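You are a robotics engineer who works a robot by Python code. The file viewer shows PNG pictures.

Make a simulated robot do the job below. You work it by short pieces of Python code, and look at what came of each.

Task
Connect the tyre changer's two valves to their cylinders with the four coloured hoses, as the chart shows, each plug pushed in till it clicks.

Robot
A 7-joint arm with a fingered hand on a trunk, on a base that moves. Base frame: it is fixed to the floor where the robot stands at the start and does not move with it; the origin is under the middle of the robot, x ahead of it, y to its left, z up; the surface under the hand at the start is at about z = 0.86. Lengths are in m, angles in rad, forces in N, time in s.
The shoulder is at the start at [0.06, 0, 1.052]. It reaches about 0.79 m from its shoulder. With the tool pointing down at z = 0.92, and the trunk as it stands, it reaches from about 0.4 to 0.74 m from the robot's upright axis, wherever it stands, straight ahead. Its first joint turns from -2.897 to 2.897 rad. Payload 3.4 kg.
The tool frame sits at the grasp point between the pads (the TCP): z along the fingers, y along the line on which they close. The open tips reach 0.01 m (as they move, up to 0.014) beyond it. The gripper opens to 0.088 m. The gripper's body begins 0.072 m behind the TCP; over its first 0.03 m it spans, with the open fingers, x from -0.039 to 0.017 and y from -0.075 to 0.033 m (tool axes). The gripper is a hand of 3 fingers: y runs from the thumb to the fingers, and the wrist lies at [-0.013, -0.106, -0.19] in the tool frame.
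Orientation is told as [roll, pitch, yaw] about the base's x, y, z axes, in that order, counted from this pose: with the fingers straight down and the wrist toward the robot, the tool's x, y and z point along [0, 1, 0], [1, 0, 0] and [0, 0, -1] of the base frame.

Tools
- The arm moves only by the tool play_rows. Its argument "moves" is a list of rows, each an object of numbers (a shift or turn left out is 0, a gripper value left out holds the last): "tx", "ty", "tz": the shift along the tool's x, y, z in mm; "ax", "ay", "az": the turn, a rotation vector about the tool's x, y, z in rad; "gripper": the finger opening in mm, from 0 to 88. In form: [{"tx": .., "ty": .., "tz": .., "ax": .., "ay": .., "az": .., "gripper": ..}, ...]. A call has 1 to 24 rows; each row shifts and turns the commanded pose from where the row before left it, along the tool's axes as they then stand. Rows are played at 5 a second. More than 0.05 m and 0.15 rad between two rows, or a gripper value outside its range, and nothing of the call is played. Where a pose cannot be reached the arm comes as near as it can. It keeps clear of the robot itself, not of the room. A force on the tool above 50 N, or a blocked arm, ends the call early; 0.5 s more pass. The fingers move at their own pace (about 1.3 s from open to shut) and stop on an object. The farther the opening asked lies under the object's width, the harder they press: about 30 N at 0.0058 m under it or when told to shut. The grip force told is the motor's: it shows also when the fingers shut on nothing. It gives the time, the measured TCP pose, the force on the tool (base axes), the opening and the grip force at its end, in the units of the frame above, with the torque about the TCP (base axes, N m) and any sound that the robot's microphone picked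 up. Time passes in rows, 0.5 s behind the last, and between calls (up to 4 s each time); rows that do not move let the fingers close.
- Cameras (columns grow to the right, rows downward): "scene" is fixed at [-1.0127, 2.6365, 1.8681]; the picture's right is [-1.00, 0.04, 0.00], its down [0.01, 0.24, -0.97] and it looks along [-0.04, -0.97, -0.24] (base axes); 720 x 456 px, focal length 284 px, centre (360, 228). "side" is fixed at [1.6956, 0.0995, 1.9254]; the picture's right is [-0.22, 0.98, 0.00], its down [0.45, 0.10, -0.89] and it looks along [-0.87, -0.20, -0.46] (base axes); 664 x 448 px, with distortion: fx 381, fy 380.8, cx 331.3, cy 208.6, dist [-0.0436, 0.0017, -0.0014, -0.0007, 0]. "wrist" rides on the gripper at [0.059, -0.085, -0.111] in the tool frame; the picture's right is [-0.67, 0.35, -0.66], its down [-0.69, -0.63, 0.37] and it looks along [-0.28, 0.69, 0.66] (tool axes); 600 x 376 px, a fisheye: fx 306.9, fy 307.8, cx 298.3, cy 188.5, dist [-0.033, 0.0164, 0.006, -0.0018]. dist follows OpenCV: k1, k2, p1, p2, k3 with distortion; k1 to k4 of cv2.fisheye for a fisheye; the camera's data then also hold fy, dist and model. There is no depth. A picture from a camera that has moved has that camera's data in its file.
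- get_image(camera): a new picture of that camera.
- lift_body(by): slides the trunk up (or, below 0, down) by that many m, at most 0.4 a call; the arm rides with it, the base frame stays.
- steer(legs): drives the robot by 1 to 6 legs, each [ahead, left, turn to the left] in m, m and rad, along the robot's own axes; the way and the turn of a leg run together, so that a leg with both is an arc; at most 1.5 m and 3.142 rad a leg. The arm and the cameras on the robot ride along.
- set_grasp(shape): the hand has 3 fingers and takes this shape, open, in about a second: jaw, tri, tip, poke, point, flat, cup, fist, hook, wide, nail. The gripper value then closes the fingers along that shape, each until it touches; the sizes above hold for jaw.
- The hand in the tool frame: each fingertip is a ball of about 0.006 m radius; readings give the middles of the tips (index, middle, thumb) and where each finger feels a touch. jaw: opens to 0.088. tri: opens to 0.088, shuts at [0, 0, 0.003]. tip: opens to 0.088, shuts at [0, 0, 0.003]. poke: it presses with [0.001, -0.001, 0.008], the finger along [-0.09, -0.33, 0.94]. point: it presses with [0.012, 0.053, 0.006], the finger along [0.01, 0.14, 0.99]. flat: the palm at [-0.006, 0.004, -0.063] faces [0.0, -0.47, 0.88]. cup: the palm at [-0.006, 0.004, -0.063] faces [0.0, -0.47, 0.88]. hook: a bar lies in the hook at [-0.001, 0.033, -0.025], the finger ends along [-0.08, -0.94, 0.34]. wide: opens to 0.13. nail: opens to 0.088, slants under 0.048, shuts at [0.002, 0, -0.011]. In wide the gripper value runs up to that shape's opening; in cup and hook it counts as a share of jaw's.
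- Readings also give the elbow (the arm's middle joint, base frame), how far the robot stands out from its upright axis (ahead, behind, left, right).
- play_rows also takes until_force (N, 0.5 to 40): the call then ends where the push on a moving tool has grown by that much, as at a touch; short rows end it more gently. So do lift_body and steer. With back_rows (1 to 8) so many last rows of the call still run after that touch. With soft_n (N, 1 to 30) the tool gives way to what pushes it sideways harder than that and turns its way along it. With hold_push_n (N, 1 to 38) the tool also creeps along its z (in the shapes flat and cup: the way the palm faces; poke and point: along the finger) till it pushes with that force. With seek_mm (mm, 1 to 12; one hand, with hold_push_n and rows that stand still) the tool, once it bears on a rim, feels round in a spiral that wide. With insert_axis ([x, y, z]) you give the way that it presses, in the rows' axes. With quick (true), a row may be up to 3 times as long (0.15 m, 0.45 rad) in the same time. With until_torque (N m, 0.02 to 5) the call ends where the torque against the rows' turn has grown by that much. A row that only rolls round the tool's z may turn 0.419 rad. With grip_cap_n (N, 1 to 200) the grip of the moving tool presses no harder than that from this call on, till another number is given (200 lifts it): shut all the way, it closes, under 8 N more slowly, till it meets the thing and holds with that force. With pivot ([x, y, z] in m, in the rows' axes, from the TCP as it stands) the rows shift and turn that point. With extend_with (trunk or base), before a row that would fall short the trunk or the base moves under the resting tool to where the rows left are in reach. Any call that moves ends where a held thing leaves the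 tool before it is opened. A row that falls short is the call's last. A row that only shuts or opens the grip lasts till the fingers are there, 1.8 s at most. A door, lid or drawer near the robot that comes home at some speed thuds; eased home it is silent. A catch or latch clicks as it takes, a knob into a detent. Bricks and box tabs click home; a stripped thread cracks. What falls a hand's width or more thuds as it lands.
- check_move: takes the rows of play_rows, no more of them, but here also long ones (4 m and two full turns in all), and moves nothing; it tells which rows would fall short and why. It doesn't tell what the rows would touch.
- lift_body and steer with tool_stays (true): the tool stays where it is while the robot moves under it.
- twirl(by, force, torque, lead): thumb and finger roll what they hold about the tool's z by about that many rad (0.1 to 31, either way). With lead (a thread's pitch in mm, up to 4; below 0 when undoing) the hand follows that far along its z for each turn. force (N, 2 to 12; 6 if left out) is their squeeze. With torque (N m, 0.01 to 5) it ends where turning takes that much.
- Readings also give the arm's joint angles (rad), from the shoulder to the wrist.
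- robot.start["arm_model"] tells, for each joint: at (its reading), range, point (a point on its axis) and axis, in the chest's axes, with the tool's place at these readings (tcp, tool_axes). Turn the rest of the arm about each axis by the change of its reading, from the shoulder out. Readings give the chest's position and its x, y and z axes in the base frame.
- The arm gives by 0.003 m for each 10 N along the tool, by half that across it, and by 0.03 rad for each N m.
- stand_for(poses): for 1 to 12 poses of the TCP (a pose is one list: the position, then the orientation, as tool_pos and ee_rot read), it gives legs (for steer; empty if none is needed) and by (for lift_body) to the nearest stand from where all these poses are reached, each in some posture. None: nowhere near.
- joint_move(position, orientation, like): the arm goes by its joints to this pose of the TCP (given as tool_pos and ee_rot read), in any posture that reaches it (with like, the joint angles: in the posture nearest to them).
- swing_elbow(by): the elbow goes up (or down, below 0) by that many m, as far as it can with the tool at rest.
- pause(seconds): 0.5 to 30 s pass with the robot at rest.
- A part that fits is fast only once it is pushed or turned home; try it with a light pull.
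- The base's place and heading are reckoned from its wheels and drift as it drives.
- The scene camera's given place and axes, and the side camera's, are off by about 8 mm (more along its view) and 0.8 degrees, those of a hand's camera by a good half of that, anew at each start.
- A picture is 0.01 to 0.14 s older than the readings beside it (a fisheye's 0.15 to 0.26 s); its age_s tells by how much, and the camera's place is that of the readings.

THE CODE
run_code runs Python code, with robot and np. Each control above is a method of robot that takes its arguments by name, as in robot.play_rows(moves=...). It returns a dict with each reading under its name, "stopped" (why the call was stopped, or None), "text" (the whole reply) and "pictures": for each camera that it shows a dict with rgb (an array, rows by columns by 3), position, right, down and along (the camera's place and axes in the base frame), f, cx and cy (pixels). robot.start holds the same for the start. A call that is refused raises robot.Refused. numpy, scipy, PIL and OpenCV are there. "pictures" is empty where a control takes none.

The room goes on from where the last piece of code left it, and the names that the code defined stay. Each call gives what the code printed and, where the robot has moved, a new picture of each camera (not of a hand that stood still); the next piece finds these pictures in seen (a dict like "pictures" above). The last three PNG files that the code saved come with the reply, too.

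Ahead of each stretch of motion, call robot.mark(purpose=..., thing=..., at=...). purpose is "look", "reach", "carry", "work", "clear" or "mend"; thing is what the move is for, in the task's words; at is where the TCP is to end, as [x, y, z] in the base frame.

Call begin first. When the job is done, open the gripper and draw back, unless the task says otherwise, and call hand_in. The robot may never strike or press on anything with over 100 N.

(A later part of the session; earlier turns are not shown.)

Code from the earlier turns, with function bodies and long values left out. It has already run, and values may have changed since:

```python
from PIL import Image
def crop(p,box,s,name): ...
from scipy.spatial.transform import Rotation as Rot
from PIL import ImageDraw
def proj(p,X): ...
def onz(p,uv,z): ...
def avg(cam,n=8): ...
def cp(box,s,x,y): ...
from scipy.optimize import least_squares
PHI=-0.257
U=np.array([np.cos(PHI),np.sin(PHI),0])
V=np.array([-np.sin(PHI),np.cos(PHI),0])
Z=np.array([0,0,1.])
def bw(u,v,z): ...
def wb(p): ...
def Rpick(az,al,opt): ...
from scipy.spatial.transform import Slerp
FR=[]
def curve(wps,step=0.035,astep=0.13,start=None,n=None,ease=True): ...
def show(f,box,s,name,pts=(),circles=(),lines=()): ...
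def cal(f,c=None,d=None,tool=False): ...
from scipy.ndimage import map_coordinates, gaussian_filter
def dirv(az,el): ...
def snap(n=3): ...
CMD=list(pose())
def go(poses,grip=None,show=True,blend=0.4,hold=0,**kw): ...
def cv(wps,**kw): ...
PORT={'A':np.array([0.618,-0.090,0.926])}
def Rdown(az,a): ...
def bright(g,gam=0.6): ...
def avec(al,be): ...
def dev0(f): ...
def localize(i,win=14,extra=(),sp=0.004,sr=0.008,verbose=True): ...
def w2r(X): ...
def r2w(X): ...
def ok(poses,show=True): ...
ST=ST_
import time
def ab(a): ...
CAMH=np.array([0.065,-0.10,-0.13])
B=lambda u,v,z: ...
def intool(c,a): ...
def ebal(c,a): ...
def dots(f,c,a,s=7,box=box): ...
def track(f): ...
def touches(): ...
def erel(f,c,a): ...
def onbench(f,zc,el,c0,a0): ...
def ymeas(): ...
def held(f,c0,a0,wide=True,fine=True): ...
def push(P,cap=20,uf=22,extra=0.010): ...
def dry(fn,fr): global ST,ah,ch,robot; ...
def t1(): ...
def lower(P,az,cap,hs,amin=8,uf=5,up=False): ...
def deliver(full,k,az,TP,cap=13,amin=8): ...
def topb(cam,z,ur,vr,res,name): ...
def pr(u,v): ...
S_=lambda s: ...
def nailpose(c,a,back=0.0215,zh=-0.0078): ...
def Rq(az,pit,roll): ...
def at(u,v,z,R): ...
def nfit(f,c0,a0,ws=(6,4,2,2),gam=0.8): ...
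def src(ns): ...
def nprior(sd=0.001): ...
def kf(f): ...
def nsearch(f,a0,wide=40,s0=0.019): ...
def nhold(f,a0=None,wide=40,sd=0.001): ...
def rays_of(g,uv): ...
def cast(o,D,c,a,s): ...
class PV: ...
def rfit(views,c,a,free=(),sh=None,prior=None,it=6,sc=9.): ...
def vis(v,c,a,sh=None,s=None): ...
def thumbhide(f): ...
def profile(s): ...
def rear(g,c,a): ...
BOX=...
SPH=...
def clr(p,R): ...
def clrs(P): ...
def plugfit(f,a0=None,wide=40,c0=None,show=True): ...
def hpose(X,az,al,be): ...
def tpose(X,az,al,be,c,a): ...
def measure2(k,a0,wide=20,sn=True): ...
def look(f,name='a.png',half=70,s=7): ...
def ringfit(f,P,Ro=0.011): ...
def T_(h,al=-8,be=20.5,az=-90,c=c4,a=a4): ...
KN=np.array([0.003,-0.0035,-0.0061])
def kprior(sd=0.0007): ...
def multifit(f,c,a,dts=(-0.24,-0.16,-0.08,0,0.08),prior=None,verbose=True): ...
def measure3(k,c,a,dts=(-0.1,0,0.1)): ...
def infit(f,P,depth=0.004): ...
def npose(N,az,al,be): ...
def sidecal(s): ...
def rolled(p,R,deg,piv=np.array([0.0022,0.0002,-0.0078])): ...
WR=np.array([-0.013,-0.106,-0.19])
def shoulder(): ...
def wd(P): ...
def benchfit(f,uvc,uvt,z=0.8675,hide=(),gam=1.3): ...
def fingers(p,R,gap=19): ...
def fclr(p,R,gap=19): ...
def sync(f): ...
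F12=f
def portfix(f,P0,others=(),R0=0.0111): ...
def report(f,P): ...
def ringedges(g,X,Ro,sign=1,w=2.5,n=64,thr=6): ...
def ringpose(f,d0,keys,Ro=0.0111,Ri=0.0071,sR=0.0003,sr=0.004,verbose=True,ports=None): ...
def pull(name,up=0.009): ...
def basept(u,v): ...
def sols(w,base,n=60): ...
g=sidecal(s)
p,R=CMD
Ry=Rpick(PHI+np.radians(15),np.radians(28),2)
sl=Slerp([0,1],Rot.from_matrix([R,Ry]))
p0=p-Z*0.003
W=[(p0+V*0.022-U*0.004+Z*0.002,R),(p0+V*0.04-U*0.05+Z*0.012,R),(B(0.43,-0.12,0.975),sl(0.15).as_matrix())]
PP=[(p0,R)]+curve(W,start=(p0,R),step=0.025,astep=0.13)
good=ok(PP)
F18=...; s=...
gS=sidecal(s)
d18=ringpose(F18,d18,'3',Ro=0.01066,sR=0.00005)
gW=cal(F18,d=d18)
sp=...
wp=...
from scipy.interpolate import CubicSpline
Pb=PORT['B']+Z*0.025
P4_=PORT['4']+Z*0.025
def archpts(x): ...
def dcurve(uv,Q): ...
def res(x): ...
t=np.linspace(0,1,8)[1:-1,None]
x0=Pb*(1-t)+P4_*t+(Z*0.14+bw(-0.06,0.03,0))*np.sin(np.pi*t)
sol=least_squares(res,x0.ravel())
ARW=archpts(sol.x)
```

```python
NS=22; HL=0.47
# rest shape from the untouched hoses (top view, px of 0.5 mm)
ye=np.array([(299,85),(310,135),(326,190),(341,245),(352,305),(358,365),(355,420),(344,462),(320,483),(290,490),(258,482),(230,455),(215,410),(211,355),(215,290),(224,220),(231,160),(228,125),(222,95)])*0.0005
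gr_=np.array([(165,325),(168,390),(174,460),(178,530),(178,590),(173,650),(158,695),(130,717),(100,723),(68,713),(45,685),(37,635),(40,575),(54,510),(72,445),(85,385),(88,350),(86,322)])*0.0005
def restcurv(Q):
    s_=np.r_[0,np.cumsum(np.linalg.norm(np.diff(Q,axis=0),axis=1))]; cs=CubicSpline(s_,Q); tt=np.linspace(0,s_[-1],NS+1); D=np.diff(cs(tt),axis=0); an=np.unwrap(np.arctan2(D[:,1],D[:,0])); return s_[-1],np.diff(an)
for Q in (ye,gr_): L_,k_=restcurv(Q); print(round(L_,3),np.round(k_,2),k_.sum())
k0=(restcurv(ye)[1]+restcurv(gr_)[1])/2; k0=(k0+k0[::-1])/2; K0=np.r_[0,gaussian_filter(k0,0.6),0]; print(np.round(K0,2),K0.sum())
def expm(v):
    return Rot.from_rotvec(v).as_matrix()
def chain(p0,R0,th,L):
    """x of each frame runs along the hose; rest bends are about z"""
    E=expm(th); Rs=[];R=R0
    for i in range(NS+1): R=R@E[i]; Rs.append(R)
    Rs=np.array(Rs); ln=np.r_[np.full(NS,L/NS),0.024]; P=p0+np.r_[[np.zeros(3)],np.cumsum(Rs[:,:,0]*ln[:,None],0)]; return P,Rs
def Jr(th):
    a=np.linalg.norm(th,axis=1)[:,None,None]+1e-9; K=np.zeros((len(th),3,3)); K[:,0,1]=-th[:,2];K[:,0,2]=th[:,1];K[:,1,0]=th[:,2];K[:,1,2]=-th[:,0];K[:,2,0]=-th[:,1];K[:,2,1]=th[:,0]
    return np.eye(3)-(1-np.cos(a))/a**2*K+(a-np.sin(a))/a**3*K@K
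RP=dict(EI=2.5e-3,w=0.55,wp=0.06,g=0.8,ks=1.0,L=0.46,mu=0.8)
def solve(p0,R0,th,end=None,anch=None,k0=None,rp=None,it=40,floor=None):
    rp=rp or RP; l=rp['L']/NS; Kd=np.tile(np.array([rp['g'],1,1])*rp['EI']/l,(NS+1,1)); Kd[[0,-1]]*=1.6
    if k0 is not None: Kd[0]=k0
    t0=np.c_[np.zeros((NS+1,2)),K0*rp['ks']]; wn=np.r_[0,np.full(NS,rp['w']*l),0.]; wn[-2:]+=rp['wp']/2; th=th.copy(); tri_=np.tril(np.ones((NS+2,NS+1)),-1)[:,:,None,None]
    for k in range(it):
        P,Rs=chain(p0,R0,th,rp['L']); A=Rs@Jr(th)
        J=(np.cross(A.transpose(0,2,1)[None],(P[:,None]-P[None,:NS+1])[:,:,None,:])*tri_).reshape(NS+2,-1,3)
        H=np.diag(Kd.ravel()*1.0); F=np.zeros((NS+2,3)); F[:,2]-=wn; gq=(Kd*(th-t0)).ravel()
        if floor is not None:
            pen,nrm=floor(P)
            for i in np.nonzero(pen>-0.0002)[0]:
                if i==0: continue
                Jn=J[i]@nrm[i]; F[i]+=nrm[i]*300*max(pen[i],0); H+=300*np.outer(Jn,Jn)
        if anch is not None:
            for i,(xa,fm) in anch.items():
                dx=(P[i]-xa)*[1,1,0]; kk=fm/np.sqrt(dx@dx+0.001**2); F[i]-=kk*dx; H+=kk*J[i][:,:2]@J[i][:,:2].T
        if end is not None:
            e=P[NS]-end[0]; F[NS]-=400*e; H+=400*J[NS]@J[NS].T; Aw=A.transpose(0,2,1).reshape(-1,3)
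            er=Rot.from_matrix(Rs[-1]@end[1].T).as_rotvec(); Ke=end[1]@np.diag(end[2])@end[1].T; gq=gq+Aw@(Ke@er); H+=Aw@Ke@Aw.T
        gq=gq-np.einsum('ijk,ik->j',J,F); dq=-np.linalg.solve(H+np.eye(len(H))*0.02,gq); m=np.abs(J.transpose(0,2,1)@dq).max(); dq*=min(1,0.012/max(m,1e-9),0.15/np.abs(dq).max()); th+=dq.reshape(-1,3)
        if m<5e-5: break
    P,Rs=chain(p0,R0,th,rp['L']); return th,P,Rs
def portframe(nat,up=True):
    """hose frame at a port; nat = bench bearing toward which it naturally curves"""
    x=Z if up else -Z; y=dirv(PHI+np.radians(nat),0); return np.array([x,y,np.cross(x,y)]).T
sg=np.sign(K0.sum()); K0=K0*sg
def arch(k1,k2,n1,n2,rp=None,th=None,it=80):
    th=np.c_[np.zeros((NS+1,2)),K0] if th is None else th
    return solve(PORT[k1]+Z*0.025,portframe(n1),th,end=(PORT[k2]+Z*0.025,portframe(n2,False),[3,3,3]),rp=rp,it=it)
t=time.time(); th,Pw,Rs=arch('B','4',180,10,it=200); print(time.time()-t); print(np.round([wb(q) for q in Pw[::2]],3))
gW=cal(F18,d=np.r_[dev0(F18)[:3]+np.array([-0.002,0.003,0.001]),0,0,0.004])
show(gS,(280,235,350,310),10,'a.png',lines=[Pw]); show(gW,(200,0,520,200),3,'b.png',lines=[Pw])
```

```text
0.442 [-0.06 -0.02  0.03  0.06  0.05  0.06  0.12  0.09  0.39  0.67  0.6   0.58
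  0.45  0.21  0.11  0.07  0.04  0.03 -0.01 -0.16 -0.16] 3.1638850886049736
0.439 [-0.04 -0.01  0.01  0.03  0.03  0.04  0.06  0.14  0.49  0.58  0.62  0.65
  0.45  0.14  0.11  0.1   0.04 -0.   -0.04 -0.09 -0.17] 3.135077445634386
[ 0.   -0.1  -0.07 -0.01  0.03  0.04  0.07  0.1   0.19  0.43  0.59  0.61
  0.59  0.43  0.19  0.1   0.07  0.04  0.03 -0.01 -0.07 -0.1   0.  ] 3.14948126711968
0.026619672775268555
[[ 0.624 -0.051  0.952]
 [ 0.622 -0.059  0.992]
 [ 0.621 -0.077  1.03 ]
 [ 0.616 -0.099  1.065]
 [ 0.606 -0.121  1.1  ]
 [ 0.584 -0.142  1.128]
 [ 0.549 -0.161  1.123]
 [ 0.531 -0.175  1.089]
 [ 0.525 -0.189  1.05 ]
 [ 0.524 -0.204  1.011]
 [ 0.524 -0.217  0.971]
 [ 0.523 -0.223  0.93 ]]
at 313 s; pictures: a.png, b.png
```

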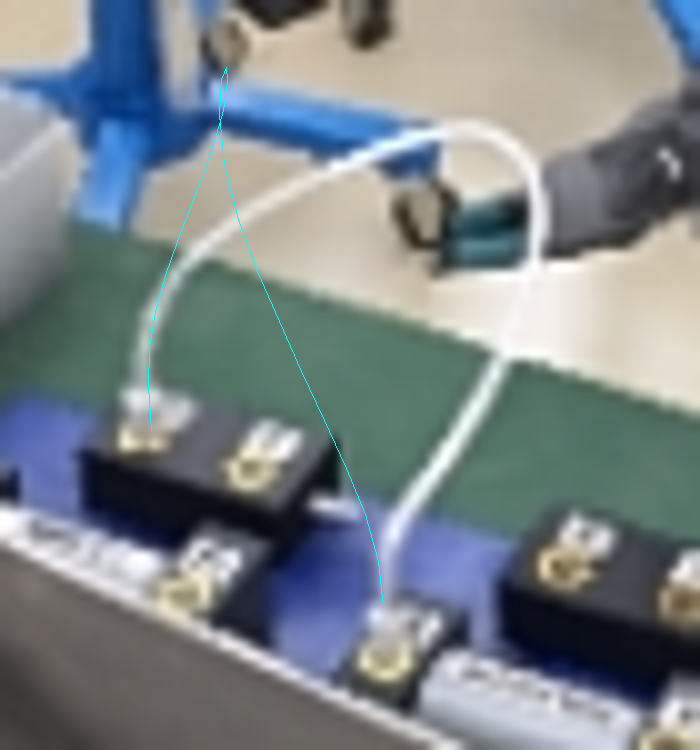

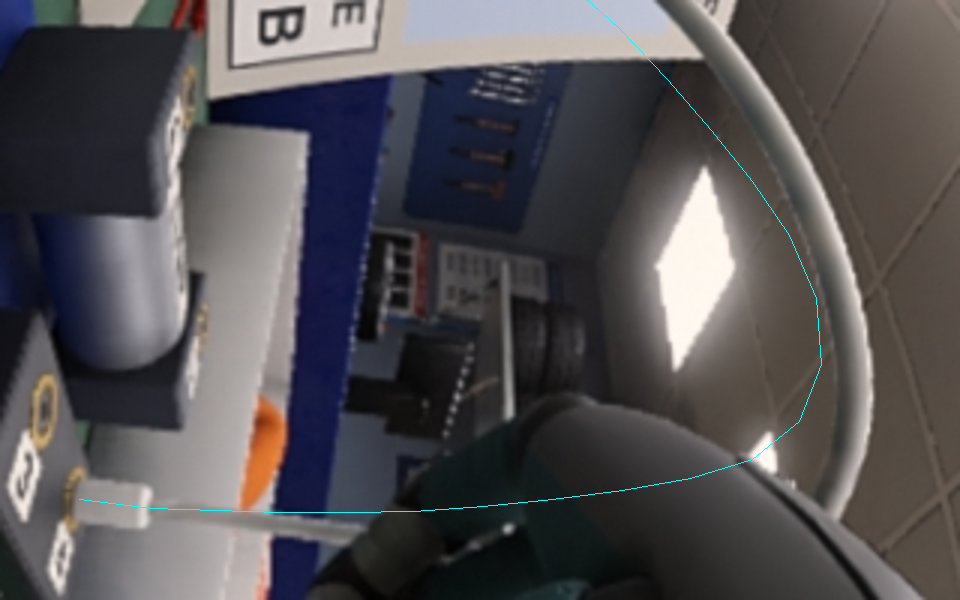

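```python
RP['L']=0.441
def smooth(P): return CubicSpline(np.arange(len(P)),P)(np.linspace(0,len(P)-1,120))
def fitarch(x0):
    st={'th':None}
    def mk(x): return {**RP,'EI':np.exp(x[0]),'ks':x[3],'g':np.exp(x[4])}
    # start leaning to the robot's left
    th=None
    for n1,n2 in ((x0[1],x0[2]),):
        th0=np.c_[np.zeros((NS+1,2)),K0]; R0=portframe(n1); th0[0]=R0.T@(np.cross(Z,dirv(PHI+np.radians(150),0))*0.5)
        st['th']=arch('B','4',n1,n2,mk(x0),th0,200)[0]
    def res(x):
        th,P,_=arch('B','4',x[1],x[2],mk(x),st['th'],200); X=smooth(P); st['P']=P
        return np.r_[dcurve(proj(gS,X),sp)/0.4,dcurve(proj(gW,X),wp)/4,(x[3]-1)/0.3,(x[4]+0.2)/0.5]
    s_=least_squares(res,x0,x_scale=[.3,30,30,.2,.3],diff_step=None,jac=lambda x:np.stack([(res(x+h*e)-res(x-h*e))/(2*h) for h,e in zip((.05,4,4,.04,.06),np.eye(5))],1),max_nfev=25); res(s_.x); return s_.cost,s_.x,st['P']
out=[]
for x0 in ([np.log(8e-4),180,10,1,0],[np.log(1.5e-3),180,120,1,0],[np.log(1.2e-3),240,60,1,0],[np.log(1.5e-3),150,150,1,0],[np.log(5e-4),180,10,1,0]):
    o=fitarch(np.array(x0,float)); out.append(o); print(round(o[0],1),'EI %.1e'%np.exp(o[1][0]),np.round(o[1][1:],2))
o=min(out,key=lambda t:t[0]); Pw=o[2]; print(np.round([wb(q) for q in Pw[::2]],3))
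show(gS,(280,235,350,310),10,'a.png',lines=[smooth(Pw)]); show(gW,(200,0,520,200),3,'b.png',lines=[smooth(Pw)])
```

```text
107.8 EI 6.1e-04 [239.81  33.69   0.46   0.24]
2947.1 EI 2.5e-03 [266.3  245.41  -2.1    5.13]
95.0 EI 6.7e-04 [301.62  -6.31   0.51  -1.19]
171.7 EI 7.3e-04 [  -7.8  -153.12    0.74   -4.51]
247.7 EI 6.1e-04 [94.19 56.46  0.42 -5.54]
[[ 0.624 -0.051  0.952]
 [ 0.613 -0.05   0.99 ]
 [ 0.586 -0.047  1.019]
 [ 0.551 -0.046  1.039]
 [ 0.513 -0.051  1.052]
 [ 0.478 -0.067  1.058]
 [ 0.458 -0.101  1.053]
 [ 0.463 -0.138  1.039]
 [ 0.479 -0.17   1.022]
 [ 0.499 -0.197  0.999]
 [ 0.516 -0.216  0.968]
 [ 0.523 -0.224  0.93 ]]
at 313 s; pictures: a.png, b.png
```

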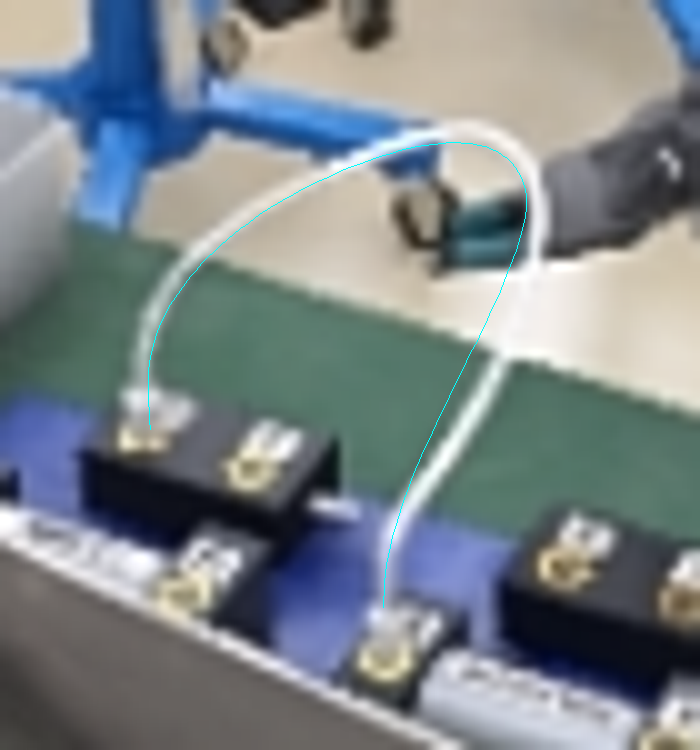

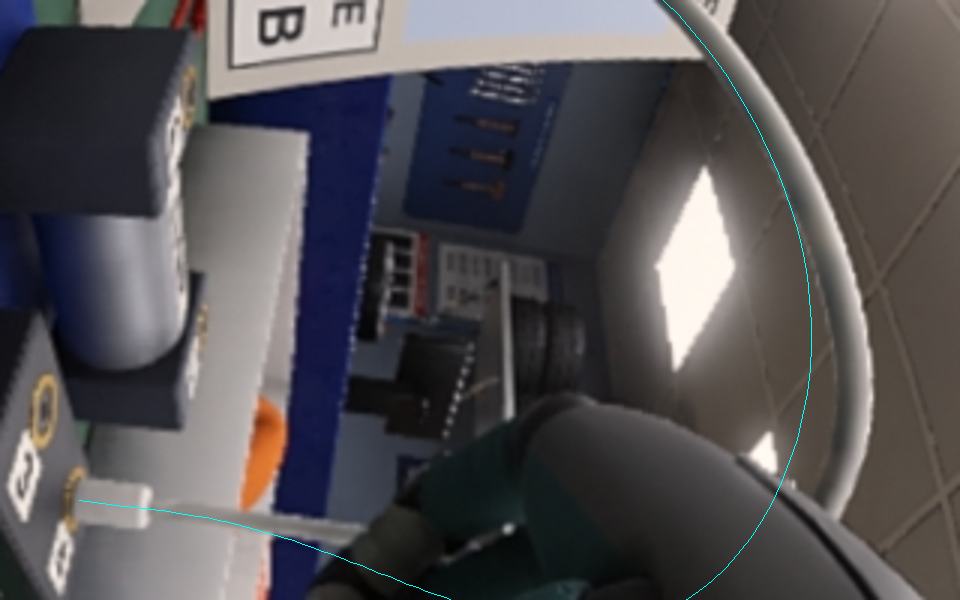

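```python
def freefit(k1,k2,obs,X0,L=0.441):
    Pa,Pb_=PORT[k1]+Z*0.025,PORT[k2]+Z*0.025
    def pts(x):
        C=np.r_[[Pa],x.reshape(-1,3),[Pb_]]; return CubicSpline(np.linspace(0,1,len(C)),C,bc_type=((1,Z*L),(1,-Z*L)))(np.linspace(0,1,241))
    def res(x):
        X=pts(x); ds=np.linalg.norm(np.diff(X[::10],axis=0),axis=1)
        return np.r_[np.concatenate([dcurve(proj(g,X),q)/sd for g,q,sd in obs]),(ds/(L/24)-1)/0.03,np.diff(X[::20],3,axis=0).ravel()/0.006]
    x0=CubicSpline(np.linspace(0,1,len(X0)),X0)(np.linspace(0,1,9)[1:-1]); s_=least_squares(res,x0.ravel(),loss='soft_l1'); X=pts(s_.x); print('cost',round(s_.cost,1),'len',round(np.linalg.norm(np.diff(X,axis=0),axis=1).sum(),3)); print(np.round([wb(q) for q in X[::20]],3)); return X
X0=Pw[:-1]+np.sin(np.linspace(0,np.pi,NS+1))[:,None]*bw(0.03,0.02,0.02)
ARW=freefit('B','4',[(gS,sp,0.3),(gW,wp,2.5)],X0)
show(gS,(280,235,350,310),10,'a.png',lines=[ARW]); show(gW,(200,0,520,200),3,'b.png',lines=[ARW])
```

```text
cost 23.1 len 0.445
[[ 0.624 -0.051  0.952]
 [ 0.61  -0.049  0.985]
 [ 0.583 -0.045  1.009]
 [ 0.551 -0.041  1.028]
 [ 0.519 -0.042  1.046]
 [ 0.488 -0.057  1.062]
 [ 0.468 -0.085  1.067]
 [ 0.465 -0.119  1.055]
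 [ 0.477 -0.151  1.038]
 [ 0.495 -0.178  1.021]
 [ 0.511 -0.203  0.999]
 [ 0.521 -0.219  0.967]
 [ 0.523 -0.224  0.93 ]]
at 313 s; pictures: a.png, b.png
```

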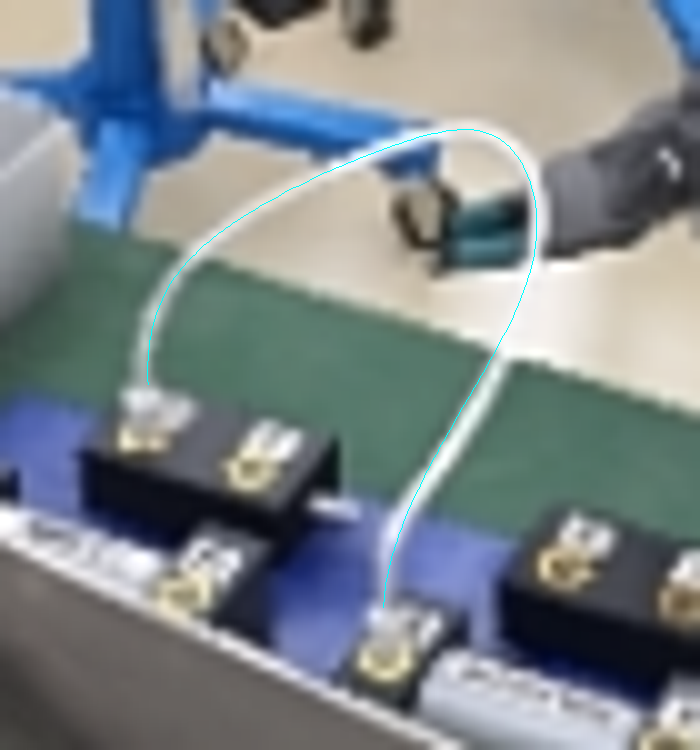

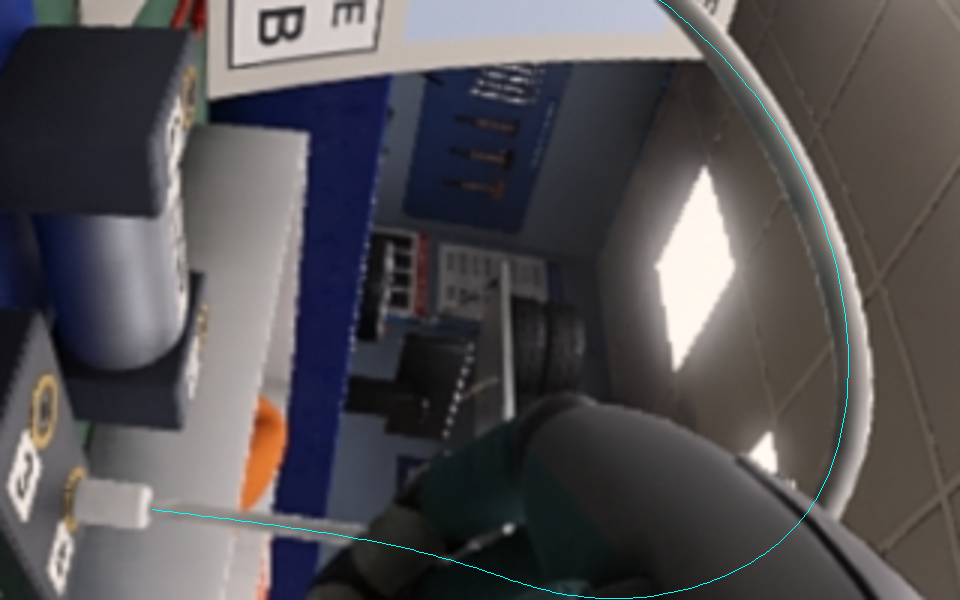

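```python
BW=np.array([U,V,Z])
def floorfn(P):
    Q=P@BW.T; rad=np.full(len(P),0.0035); rad[-2:]=0.007; pen=np.full(len(P),-9.); nrm=np.zeros((len(P),3))
    for b,bx_ in BOX.items():
        if b in('s12','s34'): continue
        lo,hi=np.array(bx_).T.copy(); lo[2]=0.7 if b not in('rAB',) else lo[2]
        d=np.maximum(lo-Q,0)*-1+np.maximum(Q-hi,0); n=np.linalg.norm(d,axis=1); ins=n<1e-9
        f=np.c_[Q-lo,hi-Q]; j=f.argmin(1); nn=np.where(ins[:,None],np.r_[-np.eye(3),np.eye(3)][j],d/np.maximum(n,1e-9)[:,None]); pp=np.where(ins,rad+f.min(1),rad-n)
        m=pp>pen; pen[m]=pp[m]; nrm[m]=nn[m]
    return pen,nrm@BW
RQ=dict(EI=0.9e-3,w=0.55,wp=0.06,g=0.8,ks=0.7,L=0.432,mu=0.8,ky=0.025,kz=0.03)
def hoseframe(R,side,al0=5):
    a=R@avec(al0,0); y=R[:,1]*side; return np.array([-a,y,np.cross(-a,y)]).T
def simulate(path,side,th0,end=None,rp=None,al0=5,sub=2):
    rp=rp or RQ; th=th0.copy(); out=[]; Pprev=None; k0=np.array([rp['g']*rp['EI']/0.02,rp['ky'],rp['kz']]); fine=[path[0]]
    for (pa,Ra),(pb,Rb2) in zip(path[:-1],path[1:]):
        sl=Slerp([0,1],Rot.from_matrix([Ra,Rb2])); fine+=[(pa+(pb-pa)*t,sl(t).as_matrix()) for t in np.arange(1,sub+1)/sub]
    for j,(p,R) in enumerate(fine):
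        p0=r2w(p+R@KN); R0=hoseframe(R,side,al0); an=None
        if Pprev is None: Pprev=chain(p0,R0,th,rp['L'])[0]
        pen,_=floorfn(Pprev); wl=rp['w']*rp['L']/NS
        an={i:(Pprev[i],rp['mu']*max(300*pen[i],0.3*wl)) for i in np.nonzero(pen>-0.0005)[0] if i>0}
        th,P,Rs=solve(p0,R0,th,end=end,anch=an,k0=k0,rp=rp,it=60,floor=floorfn); Pprev=P
        if j%sub==0:
            # the plug turns with the share of the first bend that the nails allow
            a=R.T@(-Rs[0][:,0]); out.append((P,ab(a),th.copy()))
    return out
def thfrom(X,p,R,side,al0=5,L=0.432):
    s_=np.r_[0,np.cumsum(np.linalg.norm(np.diff(X,axis=0),axis=1))]; Q=CubicSpline(s_,X)(np.linspace(0,s_[-1],NS+1)); D=np.diff(Q,axis=0); D/=np.linalg.norm(D,axis=1)[:,None]; Rc=hoseframe(R,side,al0); th=[]
    for d in list(D)+[D[-1]]:
        dl=Rc.T@d; ax=np.cross([1,0,0],dl); v=ax/max(np.linalg.norm(ax),1e-9)*np.arccos(np.clip(dl[0],-1,1)); th.append(v); Rc=Rc@expm(v)
    return np.array(th)
def draw(sims,path,name,idx=None,extra=()):
    S=1400; im=Image.new('RGB',(1900,900),'white'); d=ImageDraw.Draw(im)
    tops=lambda q:((0.48-q[1])*S*.8,(0.95-q[0])*S*.8); sid=lambda q:(1000+(0.48-q[1])*S*.7,440-(q[2]-0.86)*S*.7); fro=lambda q:(1000+(q[0]-0.2)*S*.7,880-(q[2]-0.86)*S*.7)
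    for b,(bu,bv,bz) in BOX.items():
        for F_,(x,y) in ((tops,((bu[0],bv[0],0),(bu[1],bv[1],0))),(sid,((0,bv[0],0.86),(0,bv[1],bz[1]))),(fro,((bu[0],0,0.86),(bu[1],0,bz[1])))):
            a_,b_=F_(x),F_(y); d.rectangle([min(a_[0],b_[0]),min(a_[1],b_[1]),max(a_[0],b_[0]),max(a_[1],b_[1])],outline='grey')
    d.line([tops((0.745,0.2,0)),tops((0.76,-0.2,0))],fill='brown')
    for X in extra:
        for F_ in (tops,sid,fro): d.line([F_(wb(q)) for q in X],fill=(150,150,150),width=3)
    idx=idx or np.unique(np.linspace(0,len(sims)-1,7).astype(int)); cols=[(0,0,255),(0,150,255),(0,190,140),(90,190,0),(220,170,0),(255,100,0),(220,0,0)]
    for k,i in enumerate(idx):
        P=sims[i][0]; p,R=path[i]; col=cols[k%7]
        for F_ in (tops,sid,fro):
            d.line([F_(wb(q)) for q in P],fill=col,width=3 if i==idx[-1] else 2); d.line([F_(wb(q)) for q in P[-2:]],fill=col,width=8)
            H=[F_(wb(r2w(p+R@np.array(x)))) for x in ((0.045,0,-0.006),KN,(-0.011,-0.02,-0.087),WR,(-0.013,-0.08,-0.145),CAMH)]; d.line(H,fill=col,width=1); d.ellipse([H[-1][0]-5,H[-1][1]-5,H[-1][0]+5,H[-1][1]+5],outline=col)
    im.save(name)
def handgap(P,p,R):
    X=smooth(P)[14:]; return min((round((np.linalg.norm(X-r2w(p+R@np.array(x)),axis=1).min()-r-0.0035)*1000),n) for n,L in SPH.items() for x,r in L)
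def tell(sims,path,every=3):
    print(' '.join('%d:(%.0f,%.0f|%d%s)'%(i,*s_[1],handgap(s_[0],*path[i])[0],handgap(s_[0],*path[i])[1][0]) for i,s_ in enumerate(sims) if i%every==0 or i==len(sims)-1)); P=sims[-1][0]; a=wb(P[-1]-P[-2]); print('free plug',np.round(wb((P[-1]+P[-2])/2),3),'bearing %.0f el %.0f'%(np.degrees(np.arctan2(a[1],a[0])),np.degrees(np.arcsin(a[2]/0.024))))
# replay of the first white carry
f0=FR[86]; keys=[(FR[i]['tp'],FR[i]['tR']) for i in (86,87,88,89,90)]
Wa=[at(0.595,0.17,0.925,Rq(48,-8,12)),keys[1],at(0.605,0.04,1.03,Rq(20,-8,55)),keys[2],keys[3],keys[4]]
pa=[keys[0]]; marks=[]
for w in Wa: pa+=curve([w],start=pa[-1],step=0.02,astep=0.15,ease=False); marks.append(len(pa)-1)
X=np.array([r2w(keys[0][0]+keys[0][1]@KN),bw(0.565,0.16,0.875),bw(0.545,0.10,0.895),bw(0.525,0.055,0.91),bw(0.49,0.042,0.91),bw(0.465,0.065,0.90),bw(0.48,0.10,0.885),bw(0.54,0.14,0.868),bw(0.626,0.181,0.867)])
th0=thfrom(X,*keys[0],-1); t=time.time(); sims=simulate(pa,-1,th0); print(time.time()-t,[sims[marks[k]][1] for k in (1,3,4,5)]); tell(sims,pa); draw(sims,pa,'a.png')
```

```text
3.775603771209717 [array([-3. ,  4.5]), array([ 1.8, 36.7]), array([35.7, 29.2]), array([25.4, 30.6])]
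0:(2,-7|47f) 3:(4,-2|48t) 6:(-0,1|48t) 9:(-5,7|47t) 12:(-6,14|43t) 15:(-5,22|38t) 18:(-3,32|32t) 21:(2,37|26t) 24:(8,42|21t) 27:(21,41|13t) 30:(36,29|-4b) 33:(25,31|15t)
free plug [0.46  0.185 0.869] bearing 101 el -12
at 313 s; pictures: a.png
```

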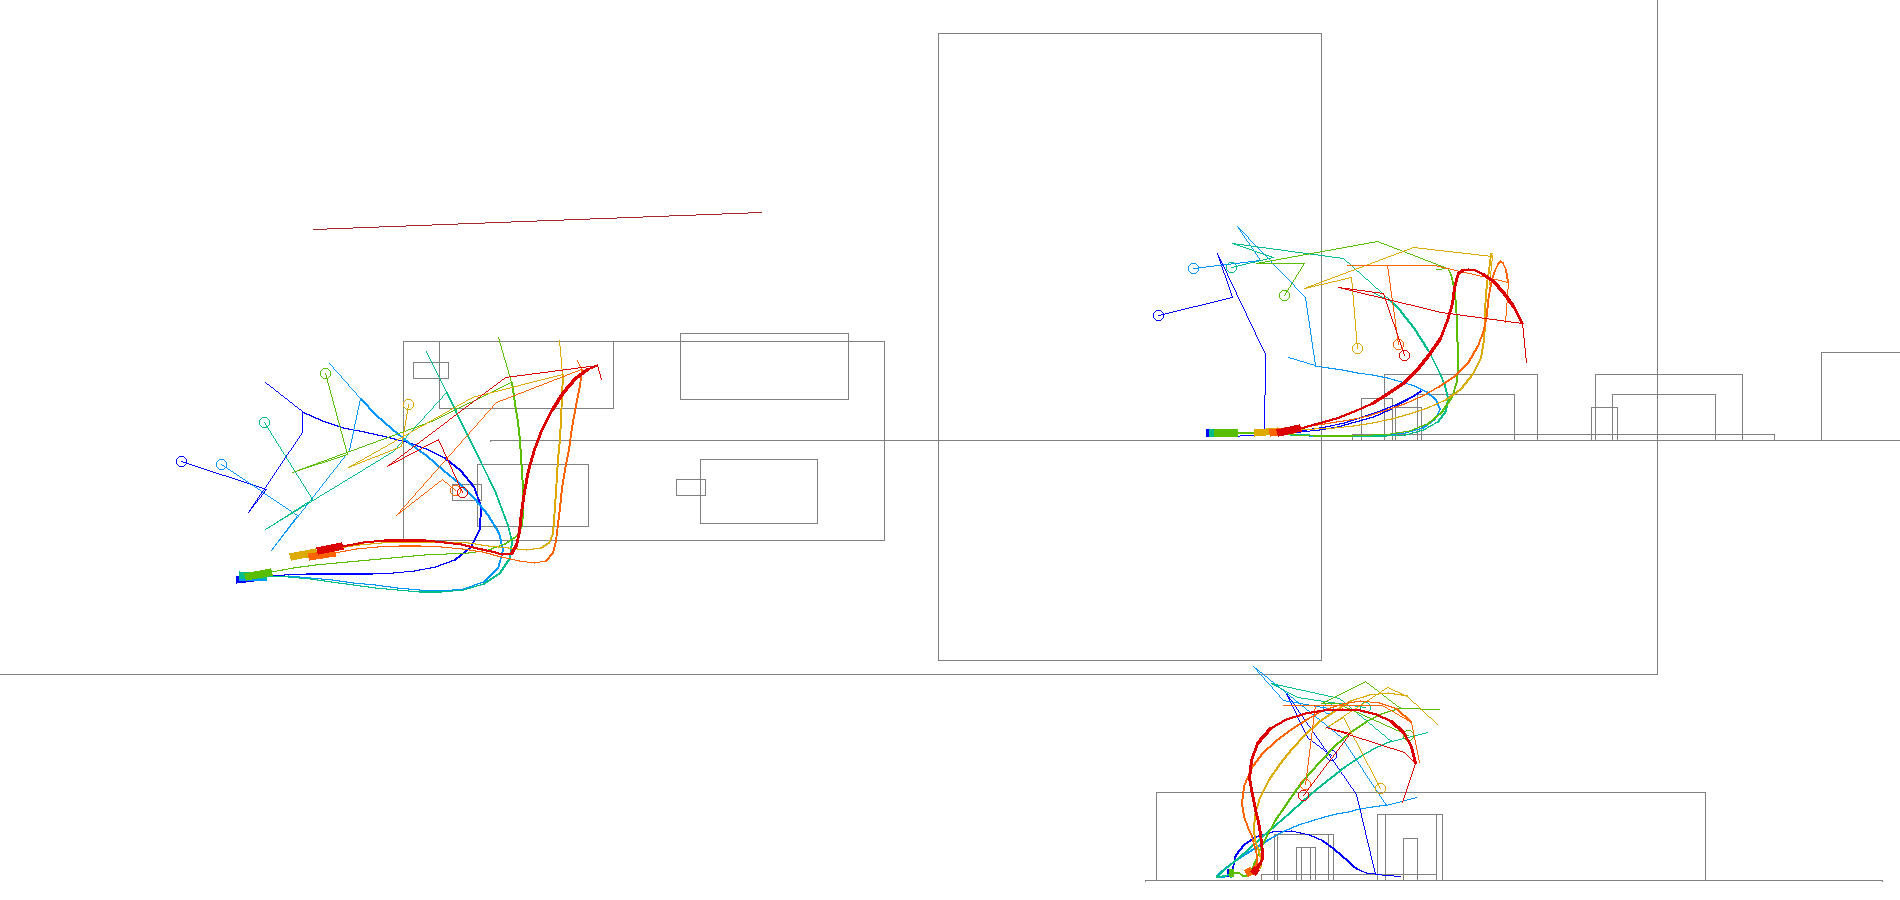

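```python
RQ.update(ks=0.55,mu=1.2,EI=0.9e-3)
YE=np.array([bw(0.85-y,0.42-x,0.8645) for x,y in ye]); YE[[0,-1],2]=0.867
def nat(X,R): return X-R@KN,R
def atn(u,v,z,R): return nat(B(u,v,z),R)
def upr(az,al,be): return Rdown(PHI+np.radians(az),avec(al,be))
def build(start,W,step=0.03,astep=0.14): return [start]+curve(W,start=start,step=step,astep=astep,ease=False)
P2r=w2r(PORT['2'])
# left plug
G=nat(B(0.797,0.309,0.867),Rpick(PHI+np.radians(12),np.radians(30),2))
WL=[(G[0]+Z*0.02-U*0.005,G[1]),atn(0.745,0.305,0.94,Rq(15,-20,25)),atn(0.66,0.30,1.01,Rq(15,15,55)),atn(0.55,0.27,1.04,Rq(8,60,78)),atn(0.45,0.2,1.02,upr(-90,15,5)),atn(0.42,0.08,1.0,upr(-95,15,0)),atn(0.48,-0.01,0.975,upr(-100,20,-5)),atn(0.518,-0.024,0.955,upr(-100,22,-8))]
pa=build(G,WL); sims=simulate(pa,1,thfrom(YE[::-1],*G,1,30),al0=15); tell(sims,pa); draw(sims,pa,'a.png',extra=[ARW])
G=nat(B(0.803,0.269,0.867),Rpick(PHI+np.radians(8),np.radians(30),2))
WR_=[(G[0]+Z*0.02-U*0.005,G[1]),atn(0.74,0.25,0.94,Rq(10,-20,25)),atn(0.65,0.2,1.0,Rq(10,5,55)),atn(0.57,0.12,1.03,Rq(10,50,78)),atn(0.525,0.03,1.01,upr(-75,10,15)),atn(0.518,-0.024,0.955,upr(-70,15,15))]
pa=build(G,WR_); sims=simulate(pa,-1,thfrom(YE,*G,-1,30),al0=15); tell(sims,pa); draw(sims,pa,'b.png',extra=[ARW])
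```

```text
0:(45,2|3f) 3:(9,15|34t) 6:(10,13|35t) 9:(-2,11|42t) 12:(-20,18|45t) 15:(-47,14|53t) 18:(-36,-24|57f) 21:(-13,-38|40f) 24:(17,-43|21f) 27:(31,-41|13f) 30:(31,-39|13f)
free plug [0.745 0.217 0.867] bearing 68 el -0
0:(45,-4|-2t) 3:(4,-8|49f) 6:(4,4|44t) 9:(10,25|28t) 12:(33,41|9t) 15:(54,32|-10t) 18:(65,13|-3t) 21:(58,-6|-14b) 24:(32,-28|15f) 25:(34,-26|16f)
free plug [0.759 0.291 0.867] bearing 55 el 0
at 313 s; pictures: a.png, b.png
```

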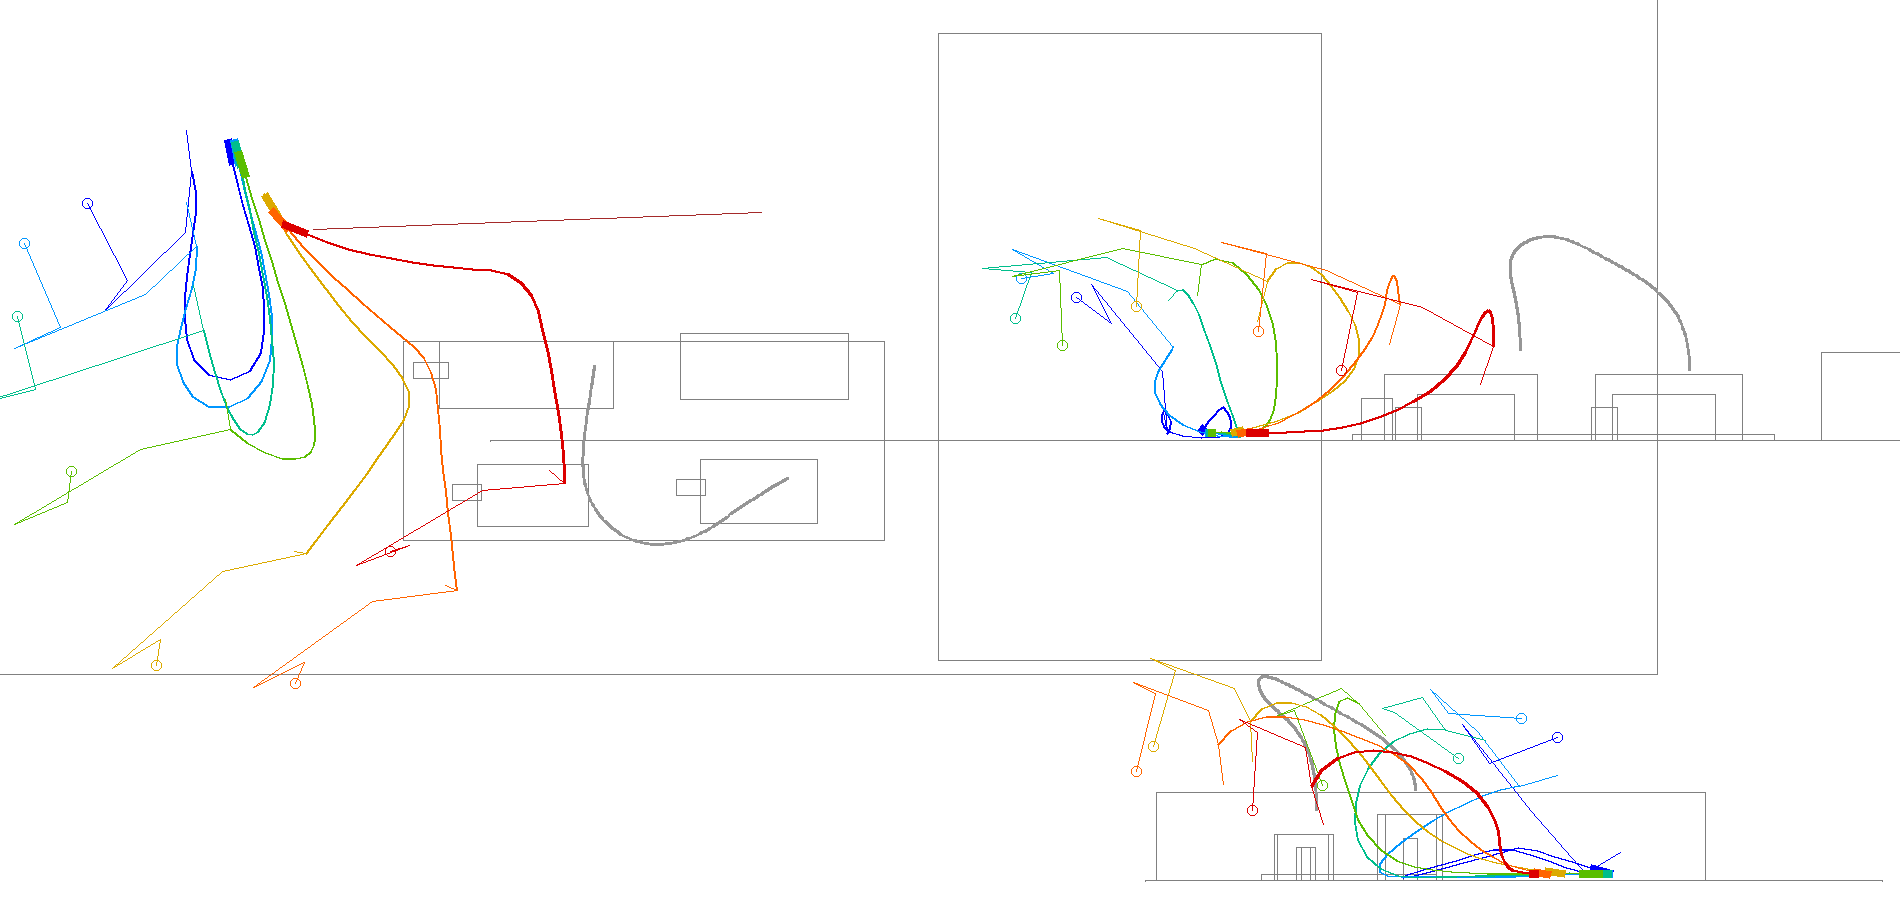

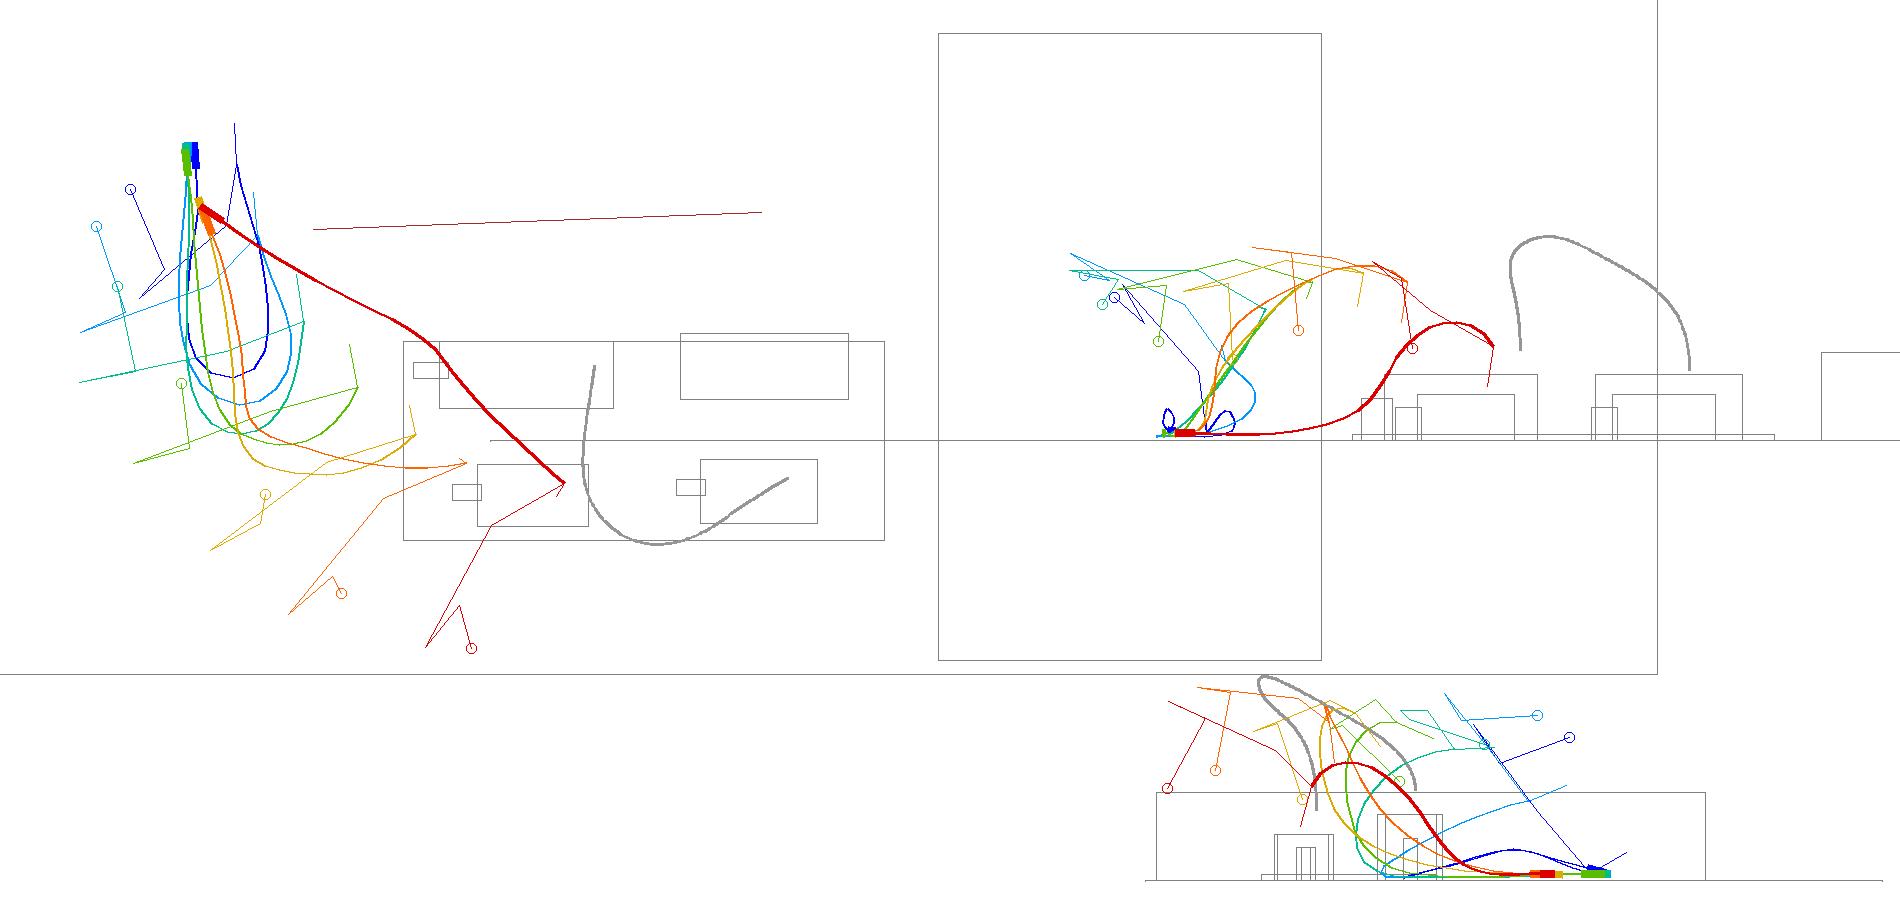

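```python
def hosepts(f,col,z=0.8635,d=None):
    im=f['rgb'].astype(int); R_,G_,B_=im[...,0],im[...,1],im[...,2]
    m={'yellow':(R_>120)&(G_>0.65*R_)&(B_<0.5*G_),'green':(G_>90)&(G_>1.6*R_)&(G_>1.25*B_),'red':(R_>90)&(R_>2.0*G_)&(R_>2.0*B_)}[col]
    g=cal(f,d=dev0(f) if d is None else d); yy,xx=np.nonzero(m); D=rays_of(g,np.c_[xx,yy].astype(float)); X=g['position']+D*((z-g['position'][2])/D[:,2])[:,None]; return X[D[:,2]<-0.15]@BW.T
for f in (F12,FR[86],FR[83]):
    Q=hosepts(f,'yellow'); Q=Q[(Q[:,0]<0.70)&(Q[:,1]>0.22)&(Q[:,0]>0.59)]; 
    print([ (round(v,3),round(np.median(Q[(np.abs(Q[:,1]-v)<0.002)&(Q[:,0]<0.63),0]),4)) for v in (0.26,0.27,0.28,0.29) if ((np.abs(Q[:,1]-v)<0.002)&(Q[:,0]<0.63)).any()])
topb(cal(F12,d=dev0(F12)),0.8635,(0.55,0.86),(0.18,0.40),0.0004,'a.png')
```

```text
[(0.26, np.float64(0.6096)), (0.27, np.float64(0.6043)), (0.28, np.float64(0.6034)), (0.29, np.float64(0.6065))]
[(0.26, np.float64(0.6095)), (0.27, np.float64(0.6045)), (0.28, np.float64(0.6034)), (0.29, np.float64(0.6064))]
[(0.26, np.float64(0.6101)), (0.27, np.float64(0.6046)), (0.28, np.float64(0.6034)), (0.29, np.float64(0.6062))]
at 313 s; pictures: a.png
```

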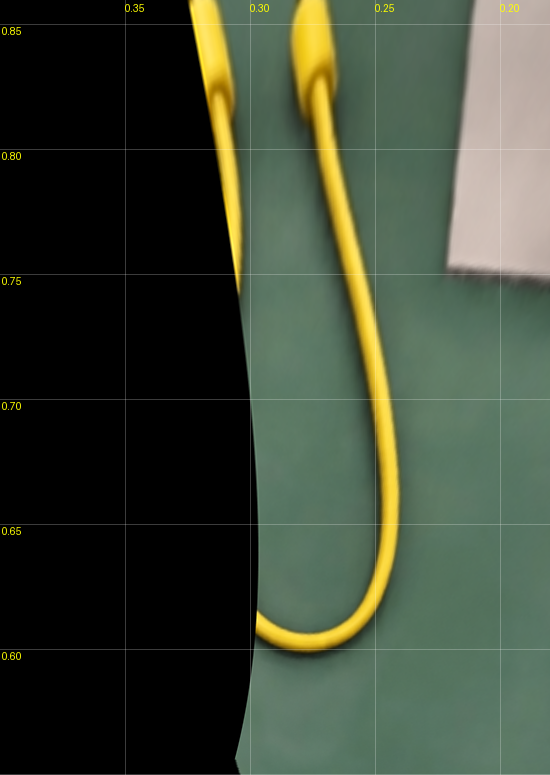

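```python
HP=np.array([0.0022,0,-0.0076])
def over(u,v,z,R): return B(u,v,z)-R@HP,R
R=CMD[1]; Ra=Rpick(PHI+np.radians(90),0,2); sl=Slerp([0,1],Rot.from_matrix([R,Ra]))
G=over(0.6032,0.277,0.8635,Ra)
W=[(B(0.44,0.02,0.975),sl(0.4).as_matrix()),(B(0.52,0.19,0.95),sl(0.85).as_matrix()),(G[0]+Z*0.04-U*0.008-V*0.008,Ra),(G[0]+Z*0.018,Ra)]
PP=cv(W,step=0.04,astep=0.13); good=ok(PP); print(len(PP),good,[clr(*w)[0] for w in PP],wd(PP),[handgap(ARW[::-1][::10],*w)[0] for w in PP])
if good:
    robot.mark(purpose='reach',thing='loop of the yellow hose',at=[float(x) for x in G[0]])
    r=go(PP,grip=19,hold=1)
    f=snap(2); F19=f; Q=hosepts(f,'yellow'); Q=Q[(np.abs(Q[:,1]-0.287)<0.003)&(Q[:,0]<0.63)&(Q[:,0]>0.58)]; print(np.median(Q[:,0]),len(Q))
    show(bright(cal(f),0.8),(100,100,400,376),3,'a.png',pts=[B(0.6032,0.277,0.8635),B(0.6065,0.29,0.8635),B(0.6096,0.26,0.8635)])
```

```text
13 True [92, 88, 89, 90, 90, 99, 105, 109, 104, 92, 74, 49, 31] [303, 308, 318, 331, 349, 370, 392, 414, 438, 467, 494, 517, 524] [23, 41, 60, 85, 110, 134, 158, 182, 205, 226, 237, 242, 246]
time_s: 316.3
contact_force: [0.1, 0.3, 0.0]
moment: [-0.03, -0.03, 0.01]
finger_gap: 0.0201
grasp_force: 0.1
fingertips: [[0.0022, 0.0158, -0.01], [-0.0071, -0.0034, -0.0395], [0.0022, -0.0165, -0.0116]]
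joint angles: [2.126, -1.131, 2.297, 1.082, 0.55, 0.616, 0.4]
elbow: [0.2483, 0.1091, 1.1413]
at [0.6559 0.112  0.8743] off mm [1.3 1.3 0.4] rot [-0.001 -0.002 -0.001]
0.6052719926130391 132
at 316 s; pictures: scene, wrist, side, a.png
```

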